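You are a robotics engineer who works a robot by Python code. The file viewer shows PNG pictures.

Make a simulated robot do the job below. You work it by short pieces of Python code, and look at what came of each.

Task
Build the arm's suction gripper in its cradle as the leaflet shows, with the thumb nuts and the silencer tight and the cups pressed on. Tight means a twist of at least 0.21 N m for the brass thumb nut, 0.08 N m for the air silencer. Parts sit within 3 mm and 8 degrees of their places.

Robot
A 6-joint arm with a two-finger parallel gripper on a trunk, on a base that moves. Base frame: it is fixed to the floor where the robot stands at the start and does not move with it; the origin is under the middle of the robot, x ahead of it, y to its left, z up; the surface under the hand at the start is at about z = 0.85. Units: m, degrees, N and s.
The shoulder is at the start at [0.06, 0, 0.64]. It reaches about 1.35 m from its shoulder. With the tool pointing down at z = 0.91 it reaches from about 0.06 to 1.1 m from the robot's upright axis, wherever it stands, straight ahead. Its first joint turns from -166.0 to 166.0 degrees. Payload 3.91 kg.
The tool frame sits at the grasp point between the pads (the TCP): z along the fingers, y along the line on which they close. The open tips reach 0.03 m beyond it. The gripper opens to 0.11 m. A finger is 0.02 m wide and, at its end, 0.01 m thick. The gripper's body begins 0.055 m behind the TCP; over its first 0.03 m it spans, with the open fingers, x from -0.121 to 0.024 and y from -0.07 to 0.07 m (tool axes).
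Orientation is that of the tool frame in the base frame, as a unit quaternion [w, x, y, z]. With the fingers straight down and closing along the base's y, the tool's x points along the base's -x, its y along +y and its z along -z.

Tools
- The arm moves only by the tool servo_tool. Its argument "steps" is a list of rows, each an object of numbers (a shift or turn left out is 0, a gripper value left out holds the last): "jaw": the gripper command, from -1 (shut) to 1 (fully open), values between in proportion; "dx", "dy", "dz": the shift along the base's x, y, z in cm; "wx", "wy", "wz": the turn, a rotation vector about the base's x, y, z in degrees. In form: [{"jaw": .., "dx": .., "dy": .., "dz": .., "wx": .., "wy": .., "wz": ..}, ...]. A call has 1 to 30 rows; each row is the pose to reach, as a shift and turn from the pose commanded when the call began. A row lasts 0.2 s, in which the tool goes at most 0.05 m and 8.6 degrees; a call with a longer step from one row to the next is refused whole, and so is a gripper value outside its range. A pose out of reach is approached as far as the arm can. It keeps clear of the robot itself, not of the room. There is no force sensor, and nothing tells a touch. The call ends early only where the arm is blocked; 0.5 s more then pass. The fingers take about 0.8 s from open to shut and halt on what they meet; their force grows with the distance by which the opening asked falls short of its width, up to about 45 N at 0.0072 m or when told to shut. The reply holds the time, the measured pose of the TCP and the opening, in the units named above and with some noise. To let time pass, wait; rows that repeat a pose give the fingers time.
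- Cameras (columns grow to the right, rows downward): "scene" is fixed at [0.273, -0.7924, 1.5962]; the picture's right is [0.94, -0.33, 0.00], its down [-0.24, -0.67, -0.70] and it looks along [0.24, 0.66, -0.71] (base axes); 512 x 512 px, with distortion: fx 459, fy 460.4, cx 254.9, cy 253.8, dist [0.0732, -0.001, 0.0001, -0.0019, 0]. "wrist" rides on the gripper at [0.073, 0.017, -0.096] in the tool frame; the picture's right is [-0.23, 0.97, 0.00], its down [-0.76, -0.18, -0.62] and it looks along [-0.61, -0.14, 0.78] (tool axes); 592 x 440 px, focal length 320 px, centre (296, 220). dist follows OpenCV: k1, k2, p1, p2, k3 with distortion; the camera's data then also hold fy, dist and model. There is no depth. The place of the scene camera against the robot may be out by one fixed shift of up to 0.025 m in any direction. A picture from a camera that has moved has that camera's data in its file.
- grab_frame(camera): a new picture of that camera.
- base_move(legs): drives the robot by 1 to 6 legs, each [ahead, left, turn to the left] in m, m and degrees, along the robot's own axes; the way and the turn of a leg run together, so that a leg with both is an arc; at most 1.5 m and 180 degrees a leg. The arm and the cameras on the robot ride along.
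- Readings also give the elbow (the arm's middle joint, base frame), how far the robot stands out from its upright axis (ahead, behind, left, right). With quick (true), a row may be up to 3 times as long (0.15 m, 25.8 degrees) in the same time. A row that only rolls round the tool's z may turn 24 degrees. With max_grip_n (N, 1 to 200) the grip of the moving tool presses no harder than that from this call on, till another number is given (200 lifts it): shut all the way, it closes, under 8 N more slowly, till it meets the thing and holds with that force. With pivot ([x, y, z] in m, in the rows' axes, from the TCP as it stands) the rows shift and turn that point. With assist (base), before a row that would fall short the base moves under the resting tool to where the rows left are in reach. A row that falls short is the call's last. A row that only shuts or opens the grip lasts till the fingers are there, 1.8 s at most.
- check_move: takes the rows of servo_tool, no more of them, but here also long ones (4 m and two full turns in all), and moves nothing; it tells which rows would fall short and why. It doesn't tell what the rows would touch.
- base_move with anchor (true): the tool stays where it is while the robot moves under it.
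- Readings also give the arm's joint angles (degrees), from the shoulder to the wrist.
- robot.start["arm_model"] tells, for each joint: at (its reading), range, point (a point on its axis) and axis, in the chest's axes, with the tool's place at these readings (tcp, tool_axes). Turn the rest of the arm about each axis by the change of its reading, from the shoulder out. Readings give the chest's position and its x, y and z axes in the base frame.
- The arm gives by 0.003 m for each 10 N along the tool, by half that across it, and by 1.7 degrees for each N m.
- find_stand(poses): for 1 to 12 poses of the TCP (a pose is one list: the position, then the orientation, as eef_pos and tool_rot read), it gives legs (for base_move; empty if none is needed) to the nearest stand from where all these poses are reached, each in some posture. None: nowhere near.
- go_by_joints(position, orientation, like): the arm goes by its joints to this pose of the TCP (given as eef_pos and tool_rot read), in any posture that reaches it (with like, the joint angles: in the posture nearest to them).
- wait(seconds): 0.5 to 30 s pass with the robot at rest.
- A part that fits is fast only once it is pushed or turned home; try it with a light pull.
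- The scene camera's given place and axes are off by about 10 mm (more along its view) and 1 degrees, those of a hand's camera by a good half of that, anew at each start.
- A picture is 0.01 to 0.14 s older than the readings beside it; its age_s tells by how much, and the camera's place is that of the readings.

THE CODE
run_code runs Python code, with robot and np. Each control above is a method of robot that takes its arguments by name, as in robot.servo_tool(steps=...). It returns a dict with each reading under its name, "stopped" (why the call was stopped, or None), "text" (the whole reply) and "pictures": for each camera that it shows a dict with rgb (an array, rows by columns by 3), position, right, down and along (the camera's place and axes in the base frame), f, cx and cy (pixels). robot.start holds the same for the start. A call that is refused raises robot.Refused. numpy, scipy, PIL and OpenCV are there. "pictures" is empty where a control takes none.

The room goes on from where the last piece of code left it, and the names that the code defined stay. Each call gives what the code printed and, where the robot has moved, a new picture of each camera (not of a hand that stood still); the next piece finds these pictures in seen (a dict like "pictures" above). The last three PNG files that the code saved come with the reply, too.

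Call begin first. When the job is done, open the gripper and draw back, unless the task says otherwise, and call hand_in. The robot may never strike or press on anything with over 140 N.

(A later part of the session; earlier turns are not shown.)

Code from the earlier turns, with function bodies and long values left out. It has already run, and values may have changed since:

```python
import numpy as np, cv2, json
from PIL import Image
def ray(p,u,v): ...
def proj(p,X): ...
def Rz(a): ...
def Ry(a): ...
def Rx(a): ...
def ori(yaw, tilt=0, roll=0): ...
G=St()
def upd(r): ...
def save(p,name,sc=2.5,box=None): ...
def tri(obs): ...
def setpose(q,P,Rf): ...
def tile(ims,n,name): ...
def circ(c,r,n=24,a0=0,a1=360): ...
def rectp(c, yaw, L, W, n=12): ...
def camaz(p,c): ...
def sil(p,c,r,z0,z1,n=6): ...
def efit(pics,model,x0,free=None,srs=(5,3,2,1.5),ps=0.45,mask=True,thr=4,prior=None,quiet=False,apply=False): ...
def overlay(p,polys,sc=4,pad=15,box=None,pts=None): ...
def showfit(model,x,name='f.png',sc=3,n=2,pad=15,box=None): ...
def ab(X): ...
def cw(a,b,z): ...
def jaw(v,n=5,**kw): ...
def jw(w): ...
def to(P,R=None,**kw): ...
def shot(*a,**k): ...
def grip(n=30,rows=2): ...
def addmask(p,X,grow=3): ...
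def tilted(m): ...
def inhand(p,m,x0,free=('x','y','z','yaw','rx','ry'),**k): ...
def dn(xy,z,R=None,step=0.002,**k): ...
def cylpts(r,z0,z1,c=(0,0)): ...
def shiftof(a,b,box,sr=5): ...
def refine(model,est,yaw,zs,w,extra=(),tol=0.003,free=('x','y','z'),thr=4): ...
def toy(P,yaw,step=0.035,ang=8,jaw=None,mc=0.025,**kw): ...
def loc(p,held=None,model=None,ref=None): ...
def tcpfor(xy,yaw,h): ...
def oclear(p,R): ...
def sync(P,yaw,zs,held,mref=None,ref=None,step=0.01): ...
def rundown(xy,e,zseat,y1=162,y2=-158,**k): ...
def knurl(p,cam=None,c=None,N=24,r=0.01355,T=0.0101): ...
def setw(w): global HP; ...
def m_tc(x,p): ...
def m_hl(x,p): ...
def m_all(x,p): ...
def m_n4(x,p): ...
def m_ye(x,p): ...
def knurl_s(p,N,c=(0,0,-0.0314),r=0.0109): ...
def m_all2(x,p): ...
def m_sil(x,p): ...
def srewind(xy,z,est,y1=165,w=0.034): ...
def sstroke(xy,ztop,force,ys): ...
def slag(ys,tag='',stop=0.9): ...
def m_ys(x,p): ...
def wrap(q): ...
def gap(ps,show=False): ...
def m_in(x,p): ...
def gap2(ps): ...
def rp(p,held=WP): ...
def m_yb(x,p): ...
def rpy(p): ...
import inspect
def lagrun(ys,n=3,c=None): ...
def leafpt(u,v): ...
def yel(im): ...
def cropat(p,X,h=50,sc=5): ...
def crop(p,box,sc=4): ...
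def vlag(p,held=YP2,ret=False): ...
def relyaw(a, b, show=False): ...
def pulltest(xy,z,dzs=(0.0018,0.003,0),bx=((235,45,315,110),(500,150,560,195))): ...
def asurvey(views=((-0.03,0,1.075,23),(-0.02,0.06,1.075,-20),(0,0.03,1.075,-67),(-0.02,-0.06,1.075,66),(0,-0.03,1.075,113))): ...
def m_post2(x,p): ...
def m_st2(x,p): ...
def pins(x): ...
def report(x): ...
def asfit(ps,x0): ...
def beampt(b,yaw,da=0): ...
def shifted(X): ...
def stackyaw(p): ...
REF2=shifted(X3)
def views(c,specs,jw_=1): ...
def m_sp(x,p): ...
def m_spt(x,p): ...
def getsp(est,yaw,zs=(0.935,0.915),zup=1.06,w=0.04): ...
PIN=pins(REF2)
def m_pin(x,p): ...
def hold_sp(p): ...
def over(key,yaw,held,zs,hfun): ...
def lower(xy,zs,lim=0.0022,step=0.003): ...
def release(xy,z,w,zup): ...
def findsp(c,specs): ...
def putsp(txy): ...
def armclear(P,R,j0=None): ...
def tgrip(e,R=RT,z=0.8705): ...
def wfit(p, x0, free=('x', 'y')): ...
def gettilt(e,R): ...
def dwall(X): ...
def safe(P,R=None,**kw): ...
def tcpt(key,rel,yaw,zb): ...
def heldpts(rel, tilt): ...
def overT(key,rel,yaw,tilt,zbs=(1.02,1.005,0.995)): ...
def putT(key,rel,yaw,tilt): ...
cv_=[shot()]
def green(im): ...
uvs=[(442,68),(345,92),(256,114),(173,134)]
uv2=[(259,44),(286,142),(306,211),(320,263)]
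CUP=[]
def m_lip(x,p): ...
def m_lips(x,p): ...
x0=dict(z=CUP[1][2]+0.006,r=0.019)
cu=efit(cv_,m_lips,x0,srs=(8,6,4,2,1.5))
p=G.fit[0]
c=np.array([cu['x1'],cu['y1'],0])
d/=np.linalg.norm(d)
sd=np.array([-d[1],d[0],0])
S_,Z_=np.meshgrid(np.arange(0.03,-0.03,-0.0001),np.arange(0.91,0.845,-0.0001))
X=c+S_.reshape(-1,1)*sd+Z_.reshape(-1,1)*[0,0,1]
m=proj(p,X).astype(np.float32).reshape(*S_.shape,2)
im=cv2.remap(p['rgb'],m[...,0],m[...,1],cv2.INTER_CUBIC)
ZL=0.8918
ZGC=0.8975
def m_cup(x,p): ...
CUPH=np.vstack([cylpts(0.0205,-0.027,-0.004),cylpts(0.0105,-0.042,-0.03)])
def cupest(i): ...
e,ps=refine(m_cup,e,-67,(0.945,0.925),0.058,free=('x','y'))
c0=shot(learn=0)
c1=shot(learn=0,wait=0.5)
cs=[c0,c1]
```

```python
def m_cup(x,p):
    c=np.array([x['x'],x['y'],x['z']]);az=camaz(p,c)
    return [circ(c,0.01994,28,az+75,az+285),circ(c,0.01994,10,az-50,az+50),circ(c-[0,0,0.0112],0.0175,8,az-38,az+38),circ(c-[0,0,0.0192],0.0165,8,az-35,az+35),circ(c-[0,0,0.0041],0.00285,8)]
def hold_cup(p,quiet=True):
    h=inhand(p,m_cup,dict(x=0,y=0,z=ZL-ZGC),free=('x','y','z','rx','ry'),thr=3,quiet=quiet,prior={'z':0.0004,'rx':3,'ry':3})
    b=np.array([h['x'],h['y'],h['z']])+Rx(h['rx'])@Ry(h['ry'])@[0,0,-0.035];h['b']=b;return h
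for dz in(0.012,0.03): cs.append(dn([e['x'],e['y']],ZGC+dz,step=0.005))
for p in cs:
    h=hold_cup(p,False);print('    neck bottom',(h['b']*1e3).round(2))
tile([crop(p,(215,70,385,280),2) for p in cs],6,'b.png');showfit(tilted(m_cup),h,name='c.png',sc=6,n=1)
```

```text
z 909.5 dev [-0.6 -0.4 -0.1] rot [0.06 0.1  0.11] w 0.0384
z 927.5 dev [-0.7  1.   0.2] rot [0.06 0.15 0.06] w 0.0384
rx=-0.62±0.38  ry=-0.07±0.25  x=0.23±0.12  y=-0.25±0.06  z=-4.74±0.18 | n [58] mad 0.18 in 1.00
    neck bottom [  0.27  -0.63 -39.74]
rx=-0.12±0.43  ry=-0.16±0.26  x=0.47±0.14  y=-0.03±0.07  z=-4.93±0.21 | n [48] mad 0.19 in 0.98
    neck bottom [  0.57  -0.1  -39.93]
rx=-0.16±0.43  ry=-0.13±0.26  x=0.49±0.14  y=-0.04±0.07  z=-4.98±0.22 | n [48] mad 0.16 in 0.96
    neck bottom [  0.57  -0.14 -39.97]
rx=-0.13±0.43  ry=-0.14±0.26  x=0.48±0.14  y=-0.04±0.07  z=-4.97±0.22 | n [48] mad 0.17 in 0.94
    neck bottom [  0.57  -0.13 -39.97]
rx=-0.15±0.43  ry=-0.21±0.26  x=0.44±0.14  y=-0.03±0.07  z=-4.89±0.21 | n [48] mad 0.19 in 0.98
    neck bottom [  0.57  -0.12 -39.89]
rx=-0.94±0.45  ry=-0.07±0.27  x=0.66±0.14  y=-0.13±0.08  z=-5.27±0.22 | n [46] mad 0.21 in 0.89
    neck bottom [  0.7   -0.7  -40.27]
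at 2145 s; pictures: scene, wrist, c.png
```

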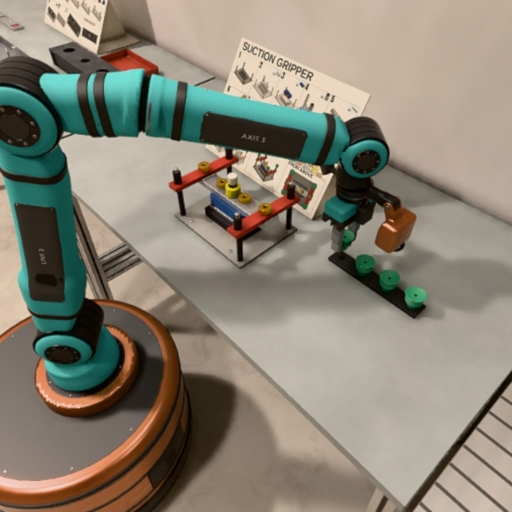

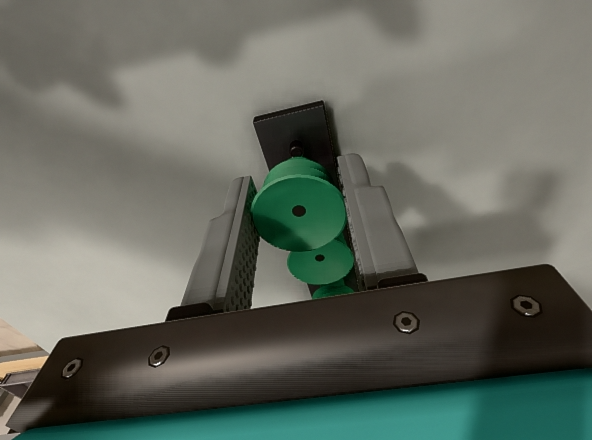

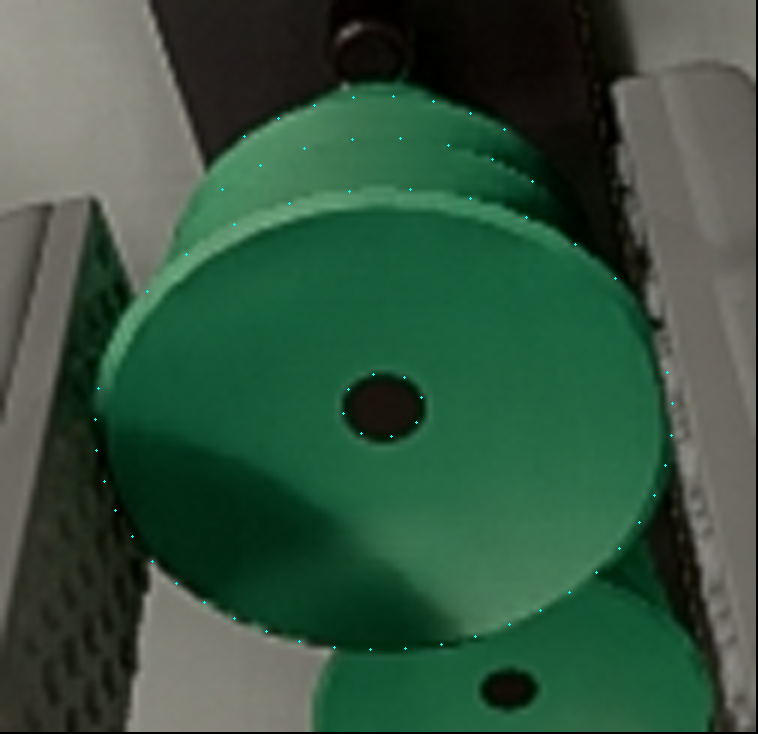

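```python
CUPS_ON=set()
def pintop(p,q): return sil(p,q,0.00489,0.9795,0.987,4)+[circ([q[0],q[1],0.9868],0.00489,7,camaz(p,np.array([q[0],q[1],0.987]))+120,camaz(p,np.array([q[0],q[1],0.987]))+240)]
def m_red2(x,p):
    c=np.array([x['x'],x['y'],x['z']]);Rr=Rz(x['yaw']);out=rectp(c-[0,0,0.0004],x['yaw'],x['L'],x['W'],20)
    sb=1 if x['y']>0 else -1
    for sg in(1,-1):
        if (sg,sb) not in CUPS_ON: out+=pintop(p,c+Rr@[0,sg*x['S'],0])
    return out
def m_pin(x,p): return pintop(p,np.array([x['x'],x['y'],0.0]))
def overC(key,yaw=-67,zs=(1.075,1.06)):
    P=PIN[key];ps=[];ds=[];setw(0.06)
    for z in zs:
        toy([*P,z],yaw,step=0.012);p=shot(learn=0);addmask(p,CUPH,2)
        Pv=loc(p,None,m_st2,REF2);ds.append(Pv-p['cp']);ps.append(p)
        q=setpose(dict(p),Pv,p['Rf']);e=efit([q],m_pin,dict(x=P[0],y=P[1]),ps=0,srs=(2,1.5),thr=3,quiet=True,prior={'x':0.0007,'y':0.0007});p['pin']=np.array([e['x'],e['y']]);p['q']=q
        print('  vis-cmd',((ds[-1]-G.off)*1e3).round(2),'dev',(p['dev']*1e3).round(1),'pin local',((p['pin']-P)*1e3).round(2))
    d=np.mean(ds,0)-G.off;G.off=G.off+np.clip(d,-0.002,0.002)*[0.85,0.85,0.5];print('off',(G.off*1e3).round(2))
    hs=[hold_cup(p) for p in ps];b=np.mean([h['b'] for h in hs],0);print('neck bottom',(b*1e3).round(2),[(round(h['rx'],1),round(h['ry'],1)) for h in hs])
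    tile([overlay(p['q'],m_st2(REF2,p['q']),3,box=(200,40,420,260)) for p in ps],2,'a.png')
    Pl=P+0.5*(np.mean([p['pin'] for p in ps],0)-P)
    return tcpfor(Pl,yaw,dict(x=b[0],y=0.5*b[1])),b,ps
toy([e['x'],e['y'],1.085],-67,step=0.025);toy([*PIN[(1,1)],1.085],-67,step=0.03)
txy,b,ps=overC((1,1))
```

```text
vis-cmd [ 0.24 -1.05  0.12] dev [ 0.9 -0.7 -0.4] pin local [-0.18  0.56]
  vis-cmd [ 0.38 -0.59 -0.  ] dev [ 0.7 -1.2 -0. ] pin local [-0.04  0.06]
off [-0.54  0.71  0.26]
neck bottom [  0.84  -0.09 -40.15] [(np.float64(-0.2), np.float64(-0.3)), (np.float64(0.1), np.float64(-0.4))]
at 2154 s; pictures: scene, wrist, a.png
```

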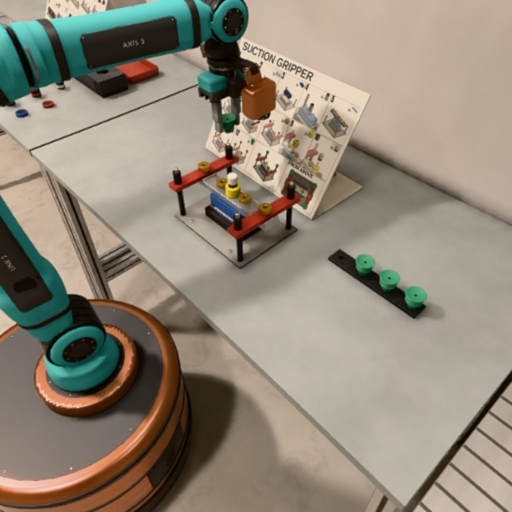

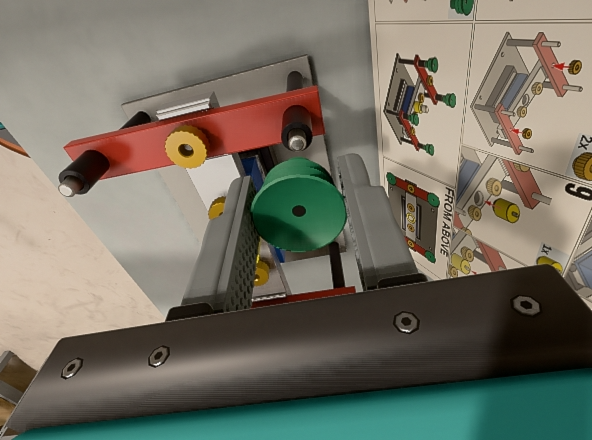

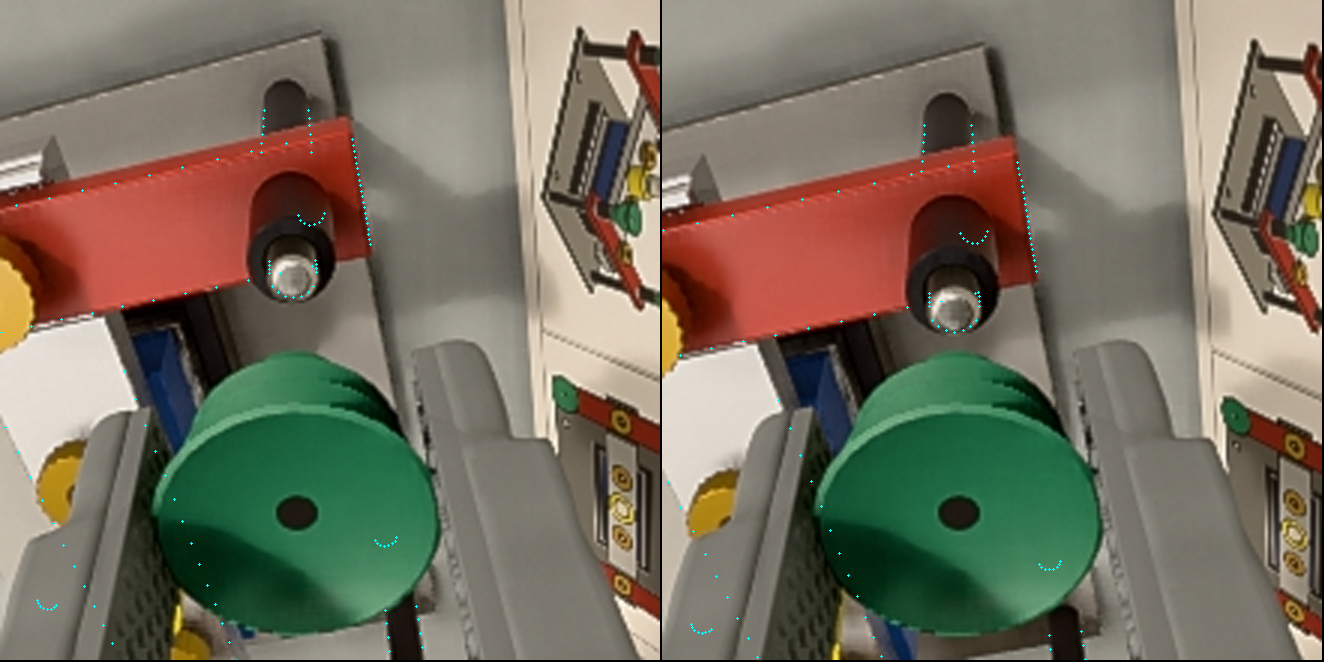

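```python
def cstep(xy,z,step=0.002):
    to([*xy,z],step=step);p=shot(learn=0,wait=0.6);h=hold_cup(p);p['h']=h
    print('z %.1f dev %s  neck bottom z %.1f  in hand x %.2f z %.2f rx %.1f ry %.1f w %.1f'%(z*1e3,(p['dev']*1e3).round(1),(z+p['dev'][2]+h['b'][2])*1e3,h['x']*1e3,h['z']*1e3,h['rx'],h['ry'],G.w*1e3));return p
to([*txy,1.04],step=0.008);CS=[]
for z in np.arange(1.032,1.0155,-0.0015):
    p=cstep(txy,z);CS.append(p)
    if p['dev'][2]>0.0028 or max(abs(p['h']['rx']),abs(p['h']['ry']))>3: break
```

```text
z 1032.0 dev [0.7 1.3 0.3]  neck bottom z 992.4  in hand x 0.54 z -4.95 rx 0.1 ry -0.6 w 38.4
z 1030.5 dev [ 0.3  0.6 -0.2]  neck bottom z 990.4  in hand x 0.48 z -4.86 rx -0.1 ry -0.5 w 38.4
z 1029.0 dev [ 0.1  0.8 -0.1]  neck bottom z 989.0  in hand x 0.50 z -4.90 rx -0.0 ry -0.6 w 38.4
z 1027.5 dev [0.2 0.6 0.5]  neck bottom z 988.1  in hand x 0.53 z -4.92 rx 0.0 ry -0.6 w 38.4
z 1026.0 dev [0.3 0.3 1.4]  neck bottom z 987.4  in hand x 0.59 z -4.97 rx -0.1 ry -1.1 w 38.4
z 1024.5 dev [-0.4  0.4 -0.4]  neck bottom z 984.1  in hand x 0.63 z -5.06 rx -0.0 ry -1.5 w 38.4
z 1023.0 dev [-0.3  0.3  0.1]  neck bottom z 983.1  in hand x 0.59 z -5.00 rx 0.0 ry -1.6 w 38.4
z 1021.5 dev [ 0.5 -0.   0.8]  neck bottom z 982.4  in hand x 0.49 z -4.92 rx 0.2 ry -2.0 w 38.4
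z 1020.0 dev [ 0.1 -0.7 -0.7]  neck bottom z 979.4  in hand x 0.62 z -4.95 rx -0.4 ry -1.0 w 38.4
z 1018.5 dev [ 0.2 -0.7  0.7]  neck bottom z 979.4  in hand x 0.54 z -4.84 rx -0.4 ry -0.7 w 38.4
z 1017.0 dev [ 0.3 -0.7  2.1]  neck bottom z 979.3  in hand x 0.56 z -4.88 rx -0.3 ry -0.5 w 38.4
at 2167 s; pictures: scene, wrist
```

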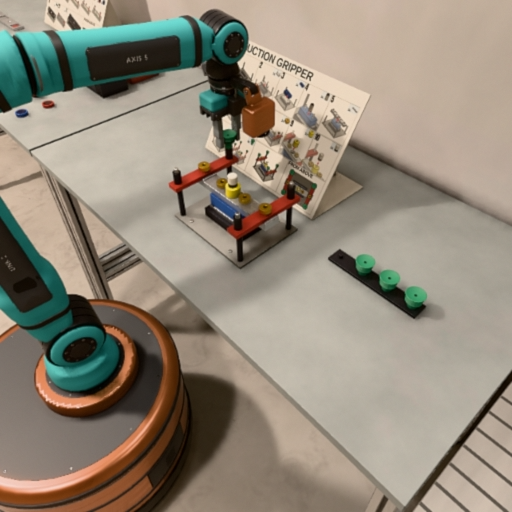

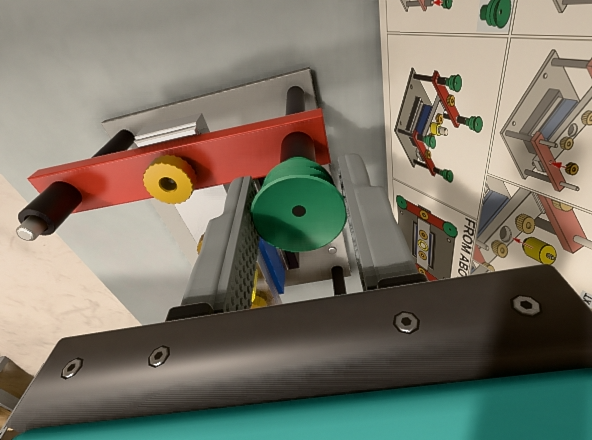

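```python
print('grip',grip(30,2))
for z in(1.0155,1.0135,1.0115): p=cstep(txy,z)
zc=z+p['dev'][2];print('seat TCP',zc)
p0=cstep(txy,zc-0.0003,0.003)
BX=dict(bar=(140,150,200,210),cradle=(285,62,322,112),leaf=(395,60,470,190),spacer=(282,128,318,156))
PT=[p0]
for dz in(0.0012,0.002,0.0028):
    p=cstep(txy,zc+dz);PT.append(p);print('     ',{k:tuple(round(float(v),2) for v in shiftof(p0,p,b_)[:2]) for k,b_ in BX.items()})
p=cstep(txy,zc-0.001);PT.append(p);print('     ',{k:tuple(round(float(v),2) for v in shiftof(p0,p,b_)[:2]) for k,b_ in BX.items()})
tile([crop(p,(255,60,345,200),3) for p in PT],5,'a.png')
```

```text
grip 0.0381
z 1015.5 dev [ 0.2 -0.6  3.7]  neck bottom z 979.3  in hand x 0.53 z -4.88 rx -0.3 ry -0.5 w 38.1
z 1013.5 dev [ 0.1 -0.6  5.7]  neck bottom z 979.3  in hand x 0.52 z -4.86 rx -0.3 ry -0.4 w 38.1
z 1011.5 dev [ 0.1 -0.6  7.6]  neck bottom z 979.3  in hand x 0.54 z -4.86 rx -0.4 ry -0.4 w 38.1
seat TCP 1.0191136352529888
z 1018.8 dev [ 0.2 -0.7  0.4]  neck bottom z 979.3  in hand x 0.56 z -4.90 rx -0.3 ry -0.4 w 38.1
z 1020.3 dev [ 0.2 -0.7 -1. ]  neck bottom z 979.4  in hand x 0.55 z -4.88 rx -0.3 ry -0.4 w 38.1
      {'bar': (0.02, -0.03), 'cradle': (-0.02, -0.03), 'leaf': (-0.03, -0.02), 'spacer': (0.04, -0.03)}
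z 1021.1 dev [ 0.2 -0.6 -1.8]  neck bottom z 979.4  in hand x 0.55 z -4.87 rx -0.2 ry -0.4 w 38.1
      {'bar': (0.01, -0.03), 'cradle': (-0.06, -0.0), 'leaf': (-0.05, 0.01), 'spacer': (0.03, -0.03)}
z 1021.9 dev [ 0.2 -0.7 -2.6]  neck bottom z 979.5  in hand x 0.53 z -4.83 rx -0.4 ry -0.5 w 38.1
      {'bar': (0.02, -0.04), 'cradle': (-0.07, 0.0), 'leaf': (-0.09, 0.02), 'spacer': (0.03, -0.13)}
z 1018.1 dev [ 0.3 -0.5  1.1]  neck bottom z 979.3  in hand x 0.60 z -4.92 rx -0.3 ry -0.5 w 38.1
      {'bar': (0.01, 0.05), 'cradle': (-0.14, 0.07), 'leaf': (-0.14, 0.12), 'spacer': (0.03, -0.02)}
at 2177 s; pictures: scene, wrist, a.png
```

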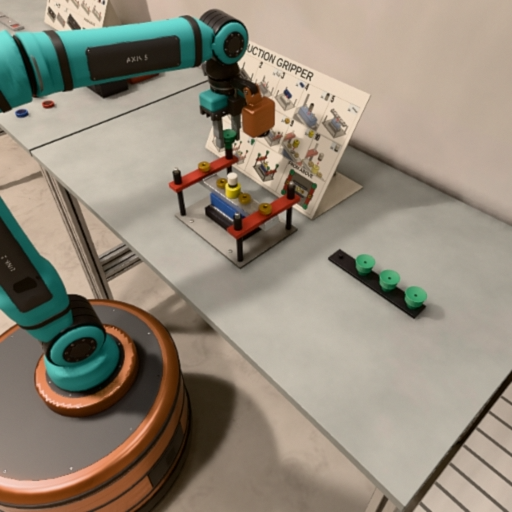

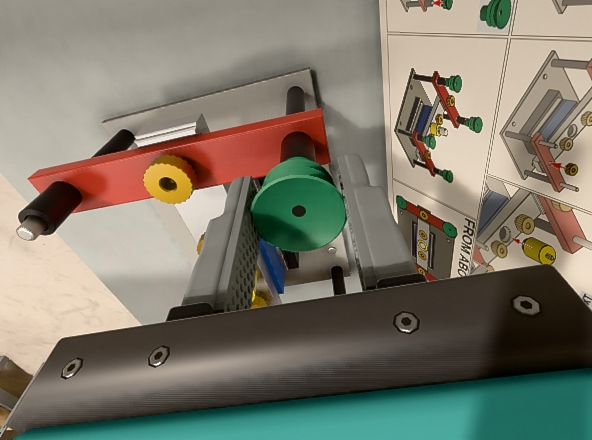

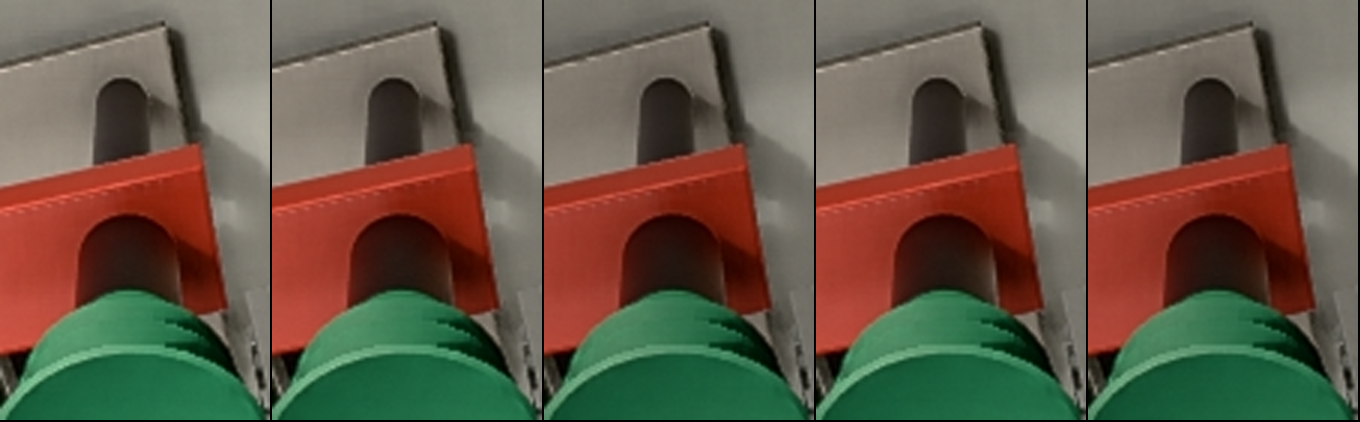

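```python
def sh(p0,p): print('     ',{k:tuple(round(float(v),2) for v in shiftof(p0,p,b_)[:2]) for k,b_ in BX.items()})
for dz in(0.0028,0.0036,0.0044):
    p=cstep(txy,zc+dz);PT.append(p);sh(p0,p)
    if p['dev'][2]>-0.0015: break
tile([crop(q,(255,60,345,200),4) for q in(p0,p)],5,'a.png')
```

```text
z 1021.9 dev [ 0.3 -0.6 -2.6]  neck bottom z 979.5  in hand x 0.57 z -4.90 rx -0.4 ry -0.5 w 38.1
      {'bar': (0.04, 0.01), 'cradle': (-0.14, 0.07), 'leaf': (-0.16, 0.09), 'spacer': (0.04, -0.1)}
z 1022.7 dev [ 0.4 -0.6 -3.3]  neck bottom z 979.6  in hand x 0.50 z -4.78 rx -0.5 ry -0.5 w 38.1
      {'bar': (0.04, -0.01), 'cradle': (-0.32, 0.07), 'leaf': (-0.39, 0.02), 'spacer': (0.04, -0.12)}
z 1023.5 dev [-0.8  0.5  0.4]  neck bottom z 984.1  in hand x 0.54 z -4.84 rx -0.3 ry -0.5 w 38.1
      {'bar': (2.22, -2.92), 'cradle': (-0.37, -0.98), 'leaf': (-2.04, -1.67), 'spacer': (-0.04, -2.17)}
at 2180 s; pictures: scene, wrist, a.png
```

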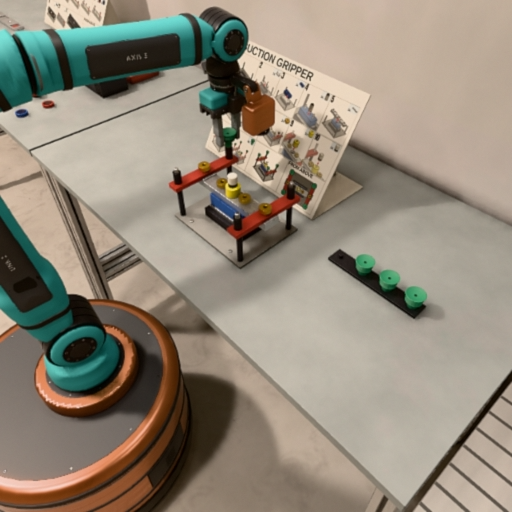

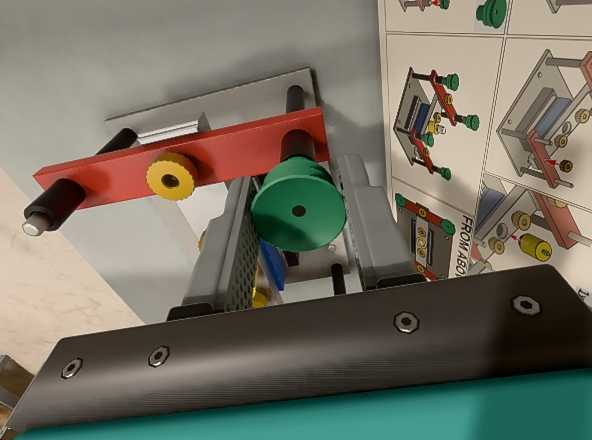

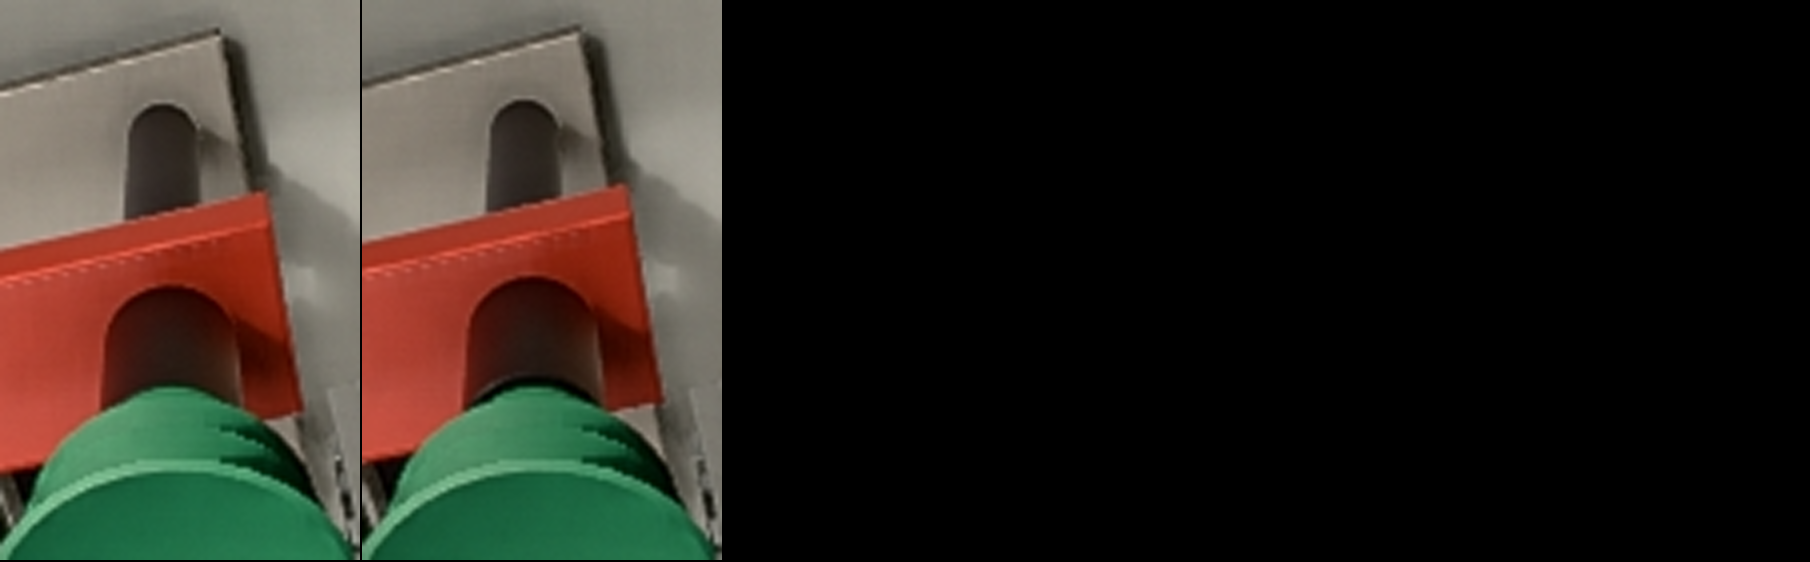

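```python
print('no press')
for z in(zc+0.0025,zc+0.001,zc+0.0002): q0=cstep(txy,z);sh(p0,q0)
for dz in(0.0015,0.0026):
    p=cstep(txy,zc+dz);sh(p0,p)
```

```text
no press
z 1021.6 dev [0.2 0.4 0.7]  neck bottom z 982.5  in hand x 0.52 z -4.80 rx -0.2 ry -0.6 w 38.1
      {'bar': (1.43, -1.32), 'cradle': (-0.32, -0.24), 'leaf': (-1.34, -0.77), 'spacer': (0.06, -1.01)}
z 1020.1 dev [0.4 1.2 0.2]  neck bottom z 980.5  in hand x 0.54 z -4.81 rx -0.4 ry -0.7 w 38.1
      {'bar': (0.94, -0.32), 'cradle': (-0.25, 0.09), 'leaf': (-0.91, -0.11), 'spacer': (0.01, -0.13)}
z 1019.3 dev [ 0.1  0.6 -0. ]  neck bottom z 979.2  in hand x 0.71 z -5.08 rx -0.1 ry -1.0 w 38.1
      {'bar': (0.68, 0.47), 'cradle': (-0.22, 0.53), 'leaf': (-0.68, 0.35), 'spacer': (-0.04, 0.56)}
z 1020.6 dev [-0.1  0.1  0.3]  neck bottom z 980.9  in hand x 0.63 z -4.96 rx -0.3 ry -1.1 w 38.1
      {'bar': (1.3, -0.28), 'cradle': (-0.01, 0.21), 'leaf': (-0.7, -0.07), 'spacer': (0.36, -0.23)}
z 1021.7 dev [0.4 0.5 0.8]  neck bottom z 982.5  in hand x 0.67 z -5.02 rx -0.1 ry -1.1 w 38.1
      {'bar': (1.58, -0.76), 'cradle': (-0.2, 0.11), 'leaf': (-1.1, -0.21), 'spacer': (0.05, -0.43)}
at 2186 s; pictures: scene, wrist
```

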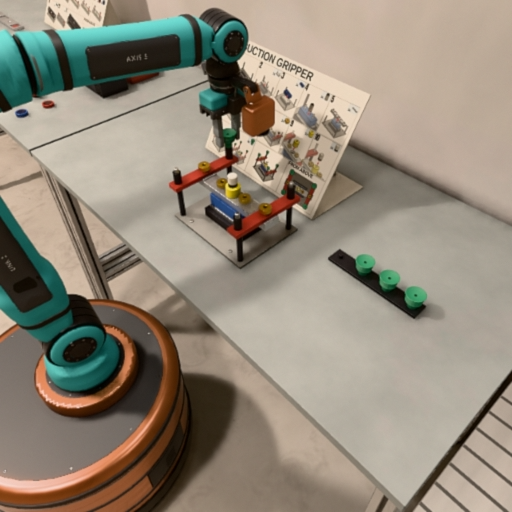

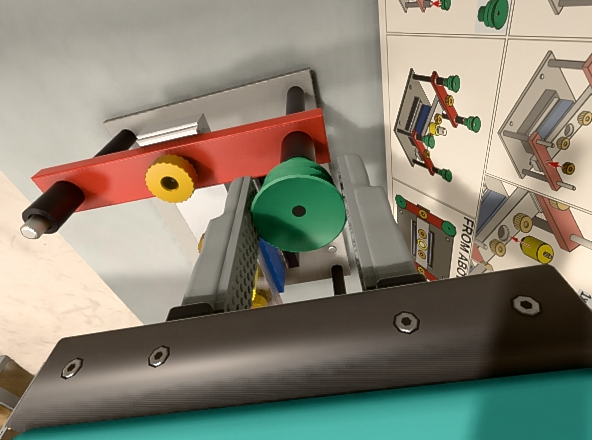

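```python
def presshome(txy,zc,depth=0.0105):
    for d in(0.0,0.003,0.0065,depth): p=cstep(txy,zc-d)
    zs=zc-depth+p['dev'][2];print('seat TCP %.1f'%(zs*1e3))
    p0=cstep(txy,zs-0.0003,0.003);p=cstep(txy,zs+0.0023);sh(p0,p);held=p['dev'][2]<-0.0015 and np.abs(shiftof(p0,p,BX['spacer'])[:2]).max()<0.35
    print('HELD' if held else 'NOT HELD');cstep(txy,zs-0.006,0.003);cstep(txy,zs-0.0005,0.003);return held,zs
held,zs=presshome(txy,zc)
if held:
    jaw(jw(0.058),5);pr=shot(learn=0,wait=0.5);toy([*txy,1.085],-67,step=0.015);save(pr,'a.png',1.5)
```

```text
z 1019.1 dev [-0.2  1.   0.7]  neck bottom z 979.8  in hand x 0.68 z -5.01 rx -0.3 ry -1.1 w 38.1
z 1016.1 dev [-0.1  1.2  3.6]  neck bottom z 979.7  in hand x 0.71 z -5.05 rx -0.3 ry -1.0 w 38.1
z 1012.6 dev [-0.2  1.   7. ]  neck bottom z 979.7  in hand x 0.66 z -4.96 rx -0.4 ry -0.9 w 38.1
z 1008.6 dev [-0.5  1.3 11.1]  neck bottom z 979.9  in hand x 0.62 z -4.89 rx -0.3 ry -0.8 w 38.1
seat TCP 1019.8
z 1019.5 dev [-0.4  1.2 -0.1]  neck bottom z 979.4  in hand x 0.67 z -4.95 rx -0.4 ry -0.9 w 38.1
z 1022.1 dev [0.3 1.1 0.2]  neck bottom z 982.2  in hand x 0.70 z -5.00 rx -0.2 ry -0.9 w 38.1
      {'bar': (1.5, -2.37), 'cradle': (-0.07, -0.96), 'leaf': (-1.11, -1.36), 'spacer': (0.04, -1.96)}
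NOT HELD
z 1013.8 dev [-0.2  0.8  4.5]  neck bottom z 978.3  in hand x 0.70 z -4.98 rx -0.4 ry -0.9 w 38.1
z 1019.3 dev [-0.3  0.5 -0.8]  neck bottom z 978.5  in hand x 0.70 z -4.98 rx -0.3 ry -0.9 w 38.1
at 2196 s; pictures: scene, wrist
```

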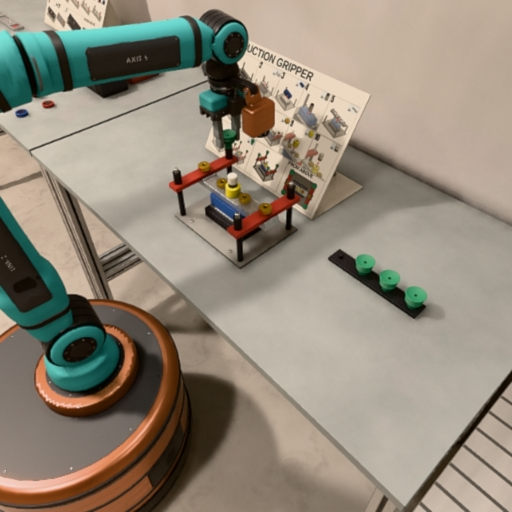

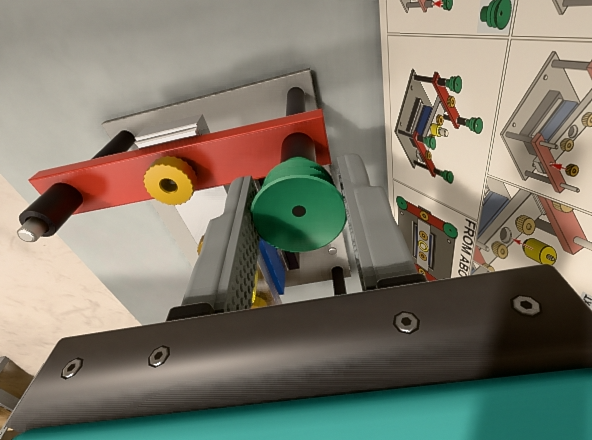

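```python
def slowpull(zs_,tag):
    p0=shot(learn=0,wait=0.5);out=[]
    for z in zs_:
        to([*txy,z],step=0.0004);p=shot(learn=0,wait=0.5);s_=shiftof(p0,p,BX['spacer'])[1];out.append('%.1f:%.2f'%(z*1e3,s_))
        if s_<-0.45: break
    print(tag,' '.join(out));return p
ZS=np.arange(1.0198,1.0245,0.0006)
slowpull(ZS,'after 15 N')
to([*txy,1.0185],step=0.0006);p=shot(learn=0,wait=0.5);print('set down: shift vs first seat',shiftof(PT[0],p,BX['spacer']),shiftof(PT[0],p,BX['bar']),shiftof(PT[0],p,BX['leaf']))
slowpull(np.arange(1.019,1.0245,0.0006),'after ~0 N')
to([*txy,1.017],step=0.0006);p=shot(learn=0,wait=0.5);print('set down: shift vs first seat',shiftof(PT[0],p,BX['spacer']),shiftof(PT[0],p,BX['bar']),shiftof(PT[0],p,BX['leaf']))
to([*txy,1.0185],step=0.0006)
slowpull(np.arange(1.019,1.0245,0.0006),'after ~5 N');
```

```text
after 15 N 1019.8:-0.12 1020.4:-0.15 1021.0:-1.06
set down: shift vs first seat (np.float32(0.34), np.float32(0.9), 0.98) (np.float32(0.5), np.float32(1.57), 0.98) (np.float32(0.08), np.float32(0.98), 0.99)
after ~0 N 1019.0:-0.10 1019.6:0.02 1020.2:-0.89
set down: shift vs first seat (np.float32(0.23), np.float32(1.04), 0.99) (np.float32(0.22), np.float32(1.94), 1.0) (np.float32(-0.11), np.float32(1.34), 0.98)
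after ~5 N 1019.0:-0.26 1019.6:-0.45 1020.2:-0.46
at 2212 s; pictures: scene, wrist
```

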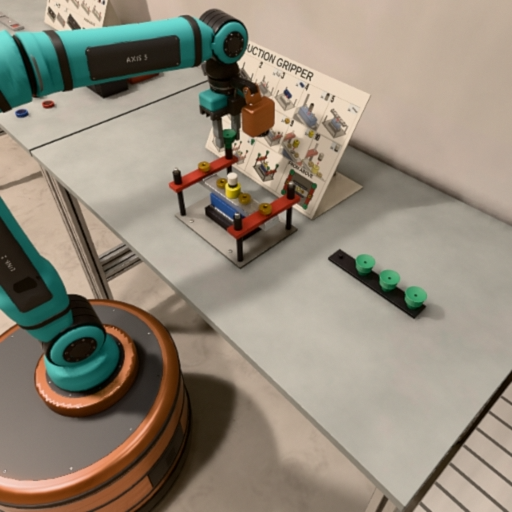

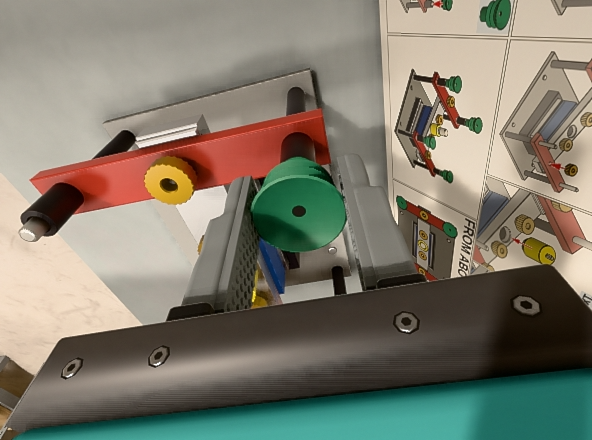

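```python
to([*txy,1.016],step=0.001);to([*txy,1.0183],step=0.001);jaw(jw(0.052),5);upd(robot.wait(seconds=0.6))
def slowpull2(zs_,tag):
    p0=shot(learn=0,wait=0.5);out=[]
    for z in zs_:
        to([*txy,z],step=0.0004);p=shot(learn=0,wait=0.5);out.append('%.1f:%.2f'%(z*1e3,shiftof(p0,p,(262,185,335,235))[1]))
    print(tag,' '.join(out));return p
for rep_ in range(3):
    to([*txy,1.023],step=0.002);upd(robot.wait(seconds=0.5));to([*txy,1.0185],step=0.0006 if rep_ else 0.002)
    if rep_==2: upd(robot.wait(seconds=5))
    slowpull2(np.arange(1.019,1.0235,0.0006),'open jaws')
```

```text
open jaws 1019.0:1.32 1019.6:-0.19 1020.2:-1.60 1020.8:-1.57 1021.4:-3.30 1022.0:-3.06 1022.6:8.10 1023.2:4.98
open jaws 1019.0:-0.02 1019.6:-0.05 1020.2:-1.68 1020.8:-1.69 1021.4:-1.71 1022.0:-3.50 1022.6:-4.66 1023.2:8.16
open jaws 1019.0:0.02 1019.6:-0.04 1020.2:-0.06 1020.8:-1.74 1021.4:-3.07 1022.0:-3.68 1022.6:-9.25 1023.2:-8.06
at 2255 s; pictures: scene, wrist
```

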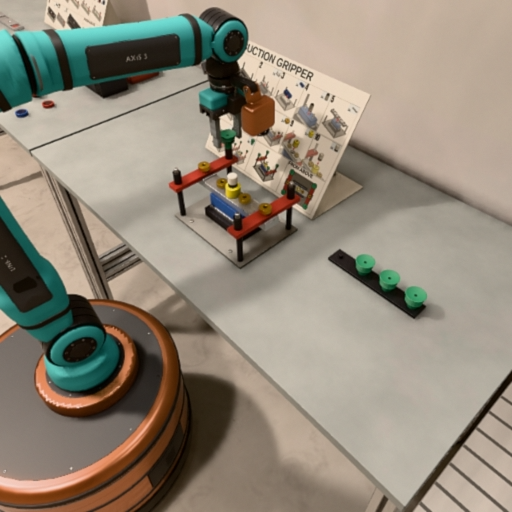

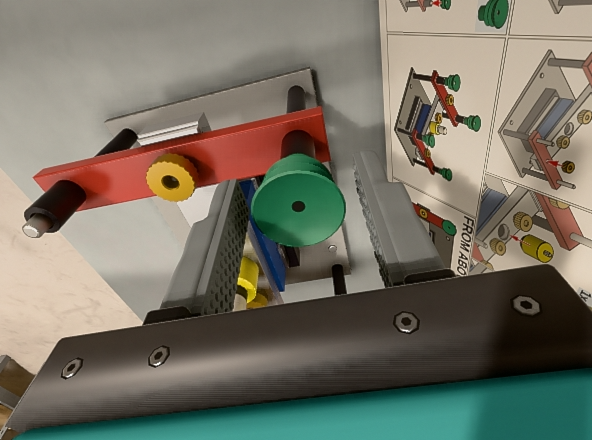

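```python
def addcup(key): G.extra.append(np.vstack([cylpts(0.0205,0.995,1.0165,PIN[key]),cylpts(0.010,1.0,1.0165,PIN[key])]));CUPS_ON.add(key)
toy([*txy,1.085],-67,step=0.015);addcup((1,1))
def sideview(key,yaw,d=0.075,z=0.997,tilt=55,w=0.07):
    R=ori(yaw,tilt);P=np.array([*PIN[key],z])-Rz(yaw)@[d,0,0];print(armclear(P,R))
    safe(P+[0,0,0.085],R,step=0.03,ang=7,jaw=jw(w));safe(P,R,step=0.02);p=shot(learn=0,wait=1.0);return p,P
def profile(p,c,z0=0.94,z1=1.025,hw=0.03,res=0.0001):
    c=np.array([c[0],c[1],0]);d=c[:2]-p['position'][:2];d/=np.linalg.norm(d);sd=np.array([-d[1],d[0],0])
    S_,Z_=np.meshgrid(np.arange(hw,-hw,-res),np.arange(z1,z0,-res));X=c+S_.reshape(-1,1)*sd+Z_.reshape(-1,1)*[0,0,1]
    m=proj(p,X).astype(np.float32).reshape(*S_.shape,2);im=cv2.remap(p['rgb'],m[...,0],m[...,1],cv2.INTER_CUBIC)
    for z in np.arange(z0+0.005,z1,0.005): k=int(round((z1-z)/res));cv2.line(im,(0,k),(25,k),(0,0,255),1);cv2.putText(im,'%.0f'%(z*1e3),(28,k+4),0,0.4,(0,0,255))
    return im
sv,Psv=sideview((1,1),-30);print(sv['position'][2]);Image.fromarray(profile(sv,PIN[(1,1)])).resize((900,1275)).save('a.png')
```

```text
({'table': 0.18, 'stack': 0.222, 'leaf': 0.314, 'hleaf': 0.121, 'low': 0.9639, 'hand': 69.1}, array([-44.4843, -22.1896,   0.    , 126.7127, -57.5828,  69.1268,  93.5027]))
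0.9897930809779484
at 2262 s; pictures: scene, wrist, a.png
```

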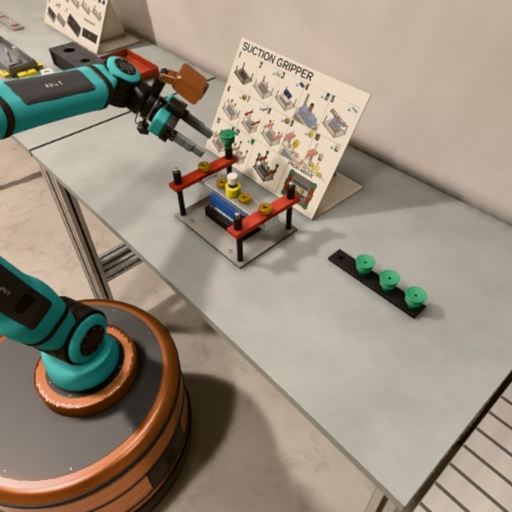

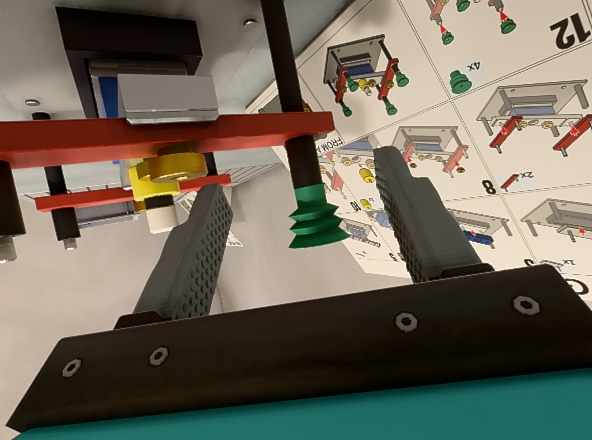

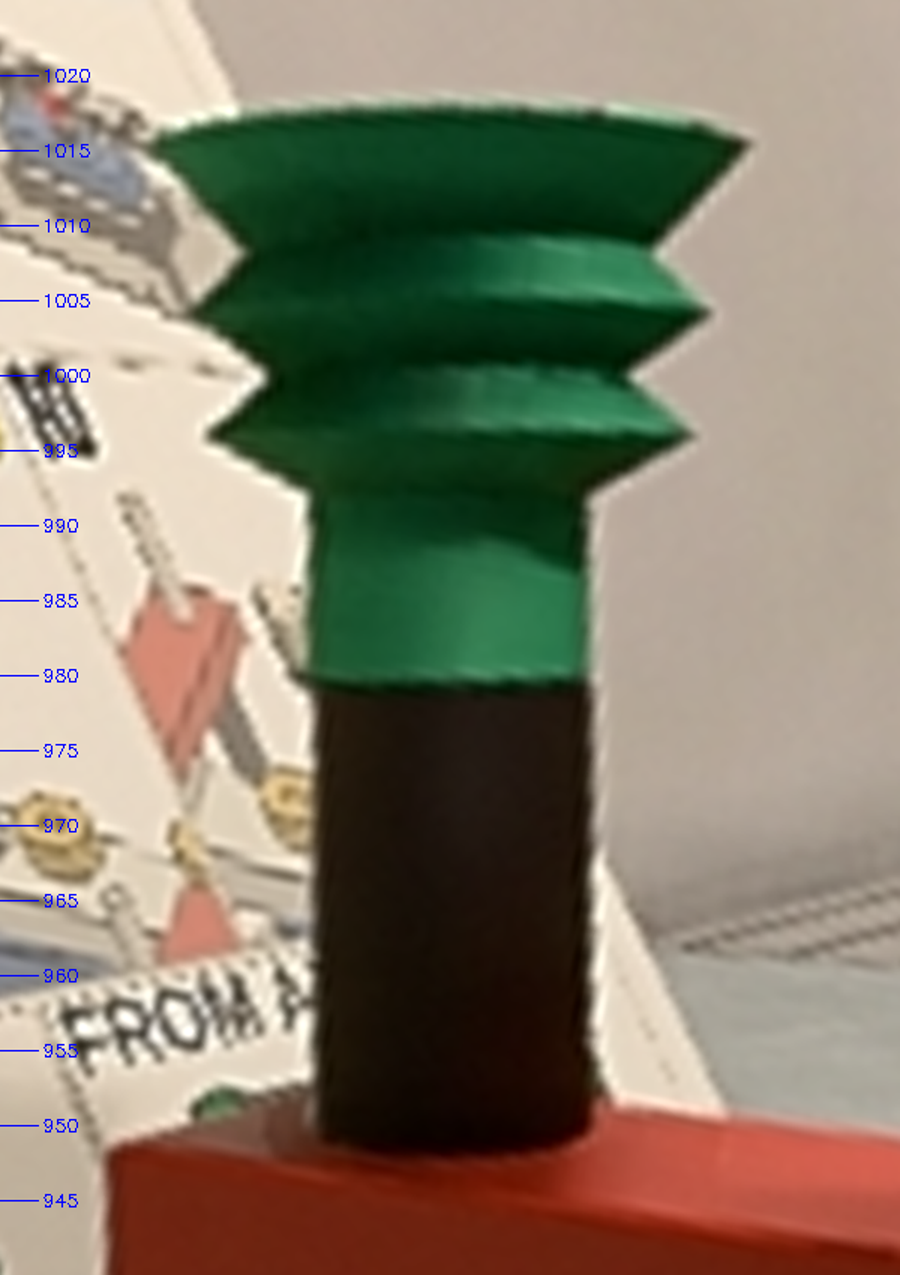

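```python
safe(Psv+[0,0,0.09],G.R,step=0.025);safe([*txy,1.10],ori(-67),step=0.03,ang=7,jaw=jw(0.058))
ps=[]
for z in(1.07,1.05): toy([*txy,z],-67,step=0.012);ps.append(shot(learn=0))
ec=efit(ps,m_cup,dict(x=PIN[(1,1)][0],y=PIN[(1,1)][1],z=1.0145),free=['x','y','z'],srs=(4,2,1.5),thr=3);print((np.array([ec['x'],ec['y']])-PIN[(1,1)])*1e3)
txy=np.array([ec['x'],ec['y']]);to([*txy,1.0195],step=0.006);p=shot(learn=0);print((p['dev']*1e3).round(1),hold_cup(p,False)['b'])
print('grip',grip(30,3));p=shot(learn=0,wait=0.5);print((p['dev']*1e3).round(1),hold_cup(p,False)['b'])
def trial(depth,z0=1.0195):
    to([*txy,z0+0.001],step=0.001);to([*txy,z0-depth],step=0.001);p=shot(learn=0,wait=1.0);d=p['dev'];to([*txy,z0],step=0.001)
    p0=shot(learn=0,wait=0.5);out=[]
    for z in np.arange(z0+0.001,z0+0.0065,0.0006):
        to([*txy,z],step=0.0004);p=shot(learn=0,wait=0.5);s_=shiftof(p0,p,BX['spacer'])[1];out.append('%.1f:%.2f'%((z-z0)*1e3,s_))
        if s_<-0.55: break
    print('press dev',(d*1e3).round(1),' '.join(out))
for depth in(0.001,0.011,0.001,0.011,0.001,0.016): trial(depth)
```

```text
x=527.66±0.32  y=131.01±0.33  z=1015.39±0.37 | n [61, 59] mad 0.12 in 0.88
   shifts [[0.04, -0.25, -0.12], [-0.04, 0.25, 0.12]]
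[-0.3217  0.463 ]
rx=-0.41±0.37  ry=-0.29±0.27  x=0.43±0.12  y=0.16±0.05  z=-4.51±0.18 | n [58] mad 0.17 in 0.86
[0.3 1.  0.6] [ 0.0006 -0.0001 -0.0395]
grip 0.0382
rx=0.28±0.43  ry=-0.87±0.30  x=1.49±0.17  y=-0.07±0.07  z=-5.26±0.25 | n [46] mad 0.18 in 0.87
[0.5 1.4 0.9] [ 0.002   0.0001 -0.0403]
press dev [0.4 1.3 1.9] 1.0:-0.02 1.6:-0.05 2.2:-0.05 2.8:-0.05 3.4:-2.49
press dev [-0.5 -0.5  9.9] 1.0:-0.94
press dev [-0.4  0.5  0.7] 1.0:-1.11
press dev [-0.4 -0.1 10.3] 1.0:-1.28
press dev [-0.5  0.8  1. ] 1.0:-0.45 1.6:-0.66
press dev [-1.4  0.5 14.6] 1.0:-1.09
at 2320 s; pictures: scene, wrist
```

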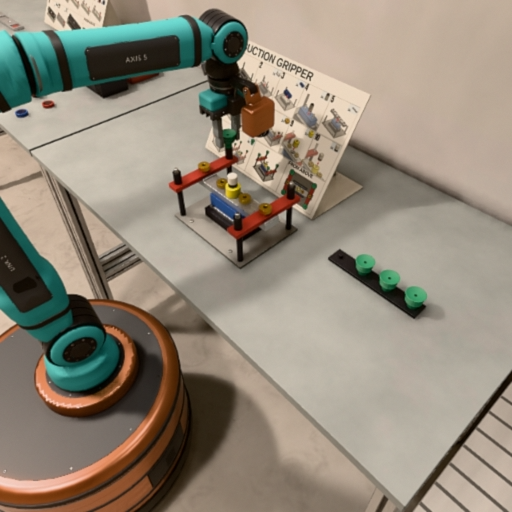

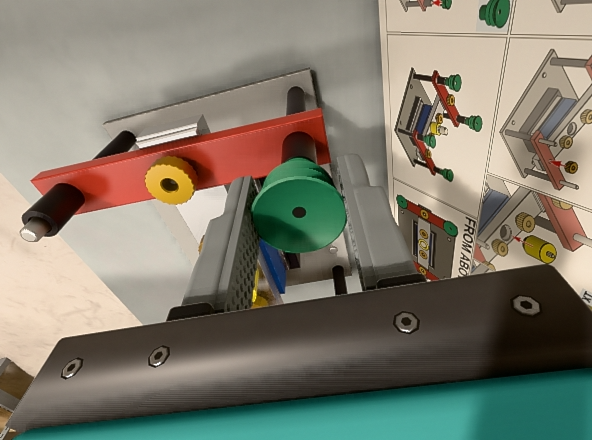

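```python
def pull(z0,n=9):
    p0=shot(learn=0,wait=0.5);out=[]
    for z in z0+0.001+0.0006*np.arange(n):
        to([*txy,z],step=0.0004);p=shot(learn=0,wait=0.5);s_=shiftof(p0,p,BX['spacer'])[1];out.append('%.1f:%.2f'%((z-z0)*1e3,s_))
        if s_<-0.55: break
    print('   dev0',(p0['dev']*1e3).round(1),' '.join(out),'| bar',np.round(shiftof(p0,p,BX['bar'])[:2],2),'leaf',np.round(shiftof(p0,p,BX['leaf'])[:2],2))
z0=1.0183
for k in range(2):
    print('let go and regrip');to([*txy,z0-0.001],step=0.001);to([*txy,z0],step=0.001);jaw(jw(0.05),5);upd(robot.wait(seconds=2));grip(30,3);pull(z0)
    print('new insertion + press');to([*txy,z0+0.02],step=0.002);upd(robot.wait(seconds=1));to([*txy,z0+0.004],step=0.001);p=shot(learn=0,wait=0.5);assert p['dev'][2]<0.003
    to([*txy,z0-0.009],step=0.001);upd(robot.wait(seconds=1));to([*txy,z0],step=0.001);pull(z0)
```

```text
let go and regrip
   dev0 [ 0.   0.7 -0.2] 1.0:-0.01 1.6:-0.12 2.2:-0.14 2.8:-1.04 | bar [ 1.9  -1.92] leaf [ 0.1 -0.7]
new insertion + press
   dev0 [-0.1  0.5 -0.3] 1.0:-0.12 1.6:-0.10 2.2:-0.12 2.8:-0.12 3.4:-2.34 | bar [ 2.34 -3.32] leaf [-0.08 -1.76]
let go and regrip
   dev0 [ 0.8 -0.2  0.4] 1.0:-0.15 1.6:-0.15 2.2:-0.15 2.8:-2.49 | bar [ 2.56 -3.04] leaf [-0.12 -1.68]
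new insertion + press
Traceback (most recent call last):
  File "code185", line 10, in <module>
    print('new insertion + press');to([*txy,z0+0.02],step=0.002);upd(robot.wait(seconds=1));to([*txy,z0+0.004],step=0.001);p=shot(learn=0,wait=0.5);assert p['dev'][2]<0.003
                                                                                                                                                           ^^^^^^^^^^^^^^^^^
AssertionError
at 2370 s; pictures: scene, wrist
```

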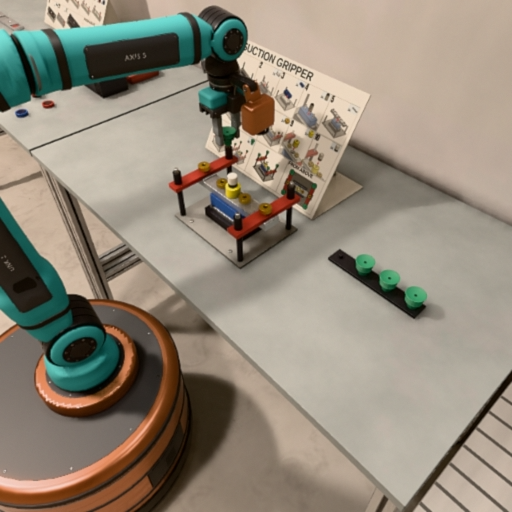

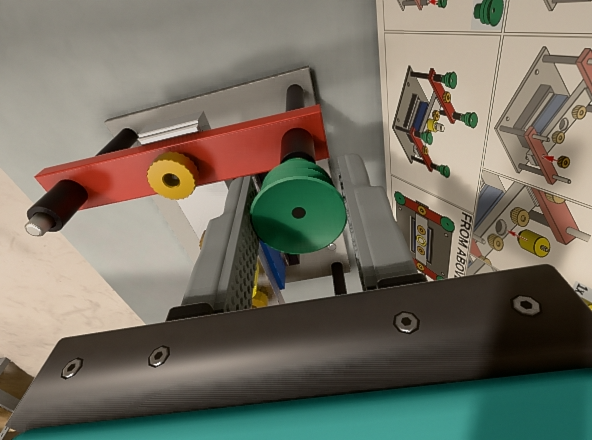

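```python
print('caught dev',(p['dev']*1e3).round(1));hold_cup(p,False);pc_=p
to([*txy,1.04],step=0.003);p=shot(learn=0);print((p['dev']*1e3).round(1));hold_cup(p,False)
CUPS_ON.discard((1,1));toy([*txy,1.075],-67,step=0.012)
txy2,b,ps=overC((1,1));print((txy2-txy)*1e3)
X=efit(ps,m_st2,REF2,free=['x4','y4','yaw4'],srs=(3,2,1.5),thr=3,ps=0.6);print(REF2['x4'],REF2['y4'],REF2['yaw4'])
```

```text
caught dev [-0.2  0.2  3.9]
rx=-0.02±0.45  ry=-1.23±0.32  x=1.22±0.19  y=-0.11±0.07  z=-4.80±0.27 | n [46] mad 0.23 in 0.83
[ 0.5  0.8 -0.7]
rx=1.51±0.60  ry=0.22±0.35  x=1.18±0.22  y=0.08±0.08  z=-5.29±0.33 | n [33] mad 0.27 in 0.70
  vis-cmd [-0.    0.62  0.07] dev [ 0.2  0.6 -0.2] pin local [0.02 0.17]
  vis-cmd [-0.18  0.52 -0.02] dev [-0.5 -0.4  0.4] pin local [-0.3   0.27]
off [-0.62  1.2   0.27]
neck bottom [  1.68  -0.58 -39.7 ] [(np.float64(-0.7), np.float64(-1.1)), (np.float64(-0.8), np.float64(-0.8))]
[-0.1412  1.3092]
x4=457.84±0.07  y4=102.20±0.12  yaw4=-67.44±0.04 | n [160, 133] mad 0.24 in 0.86
   shifts [[-0.17, 0.26, -0.05], [-0.09, 0.39, -0.07]]
0.4580110206438728 0.10224483535376705 -67.97333648630308
at 2376 s; pictures: scene, wrist, a.png
```

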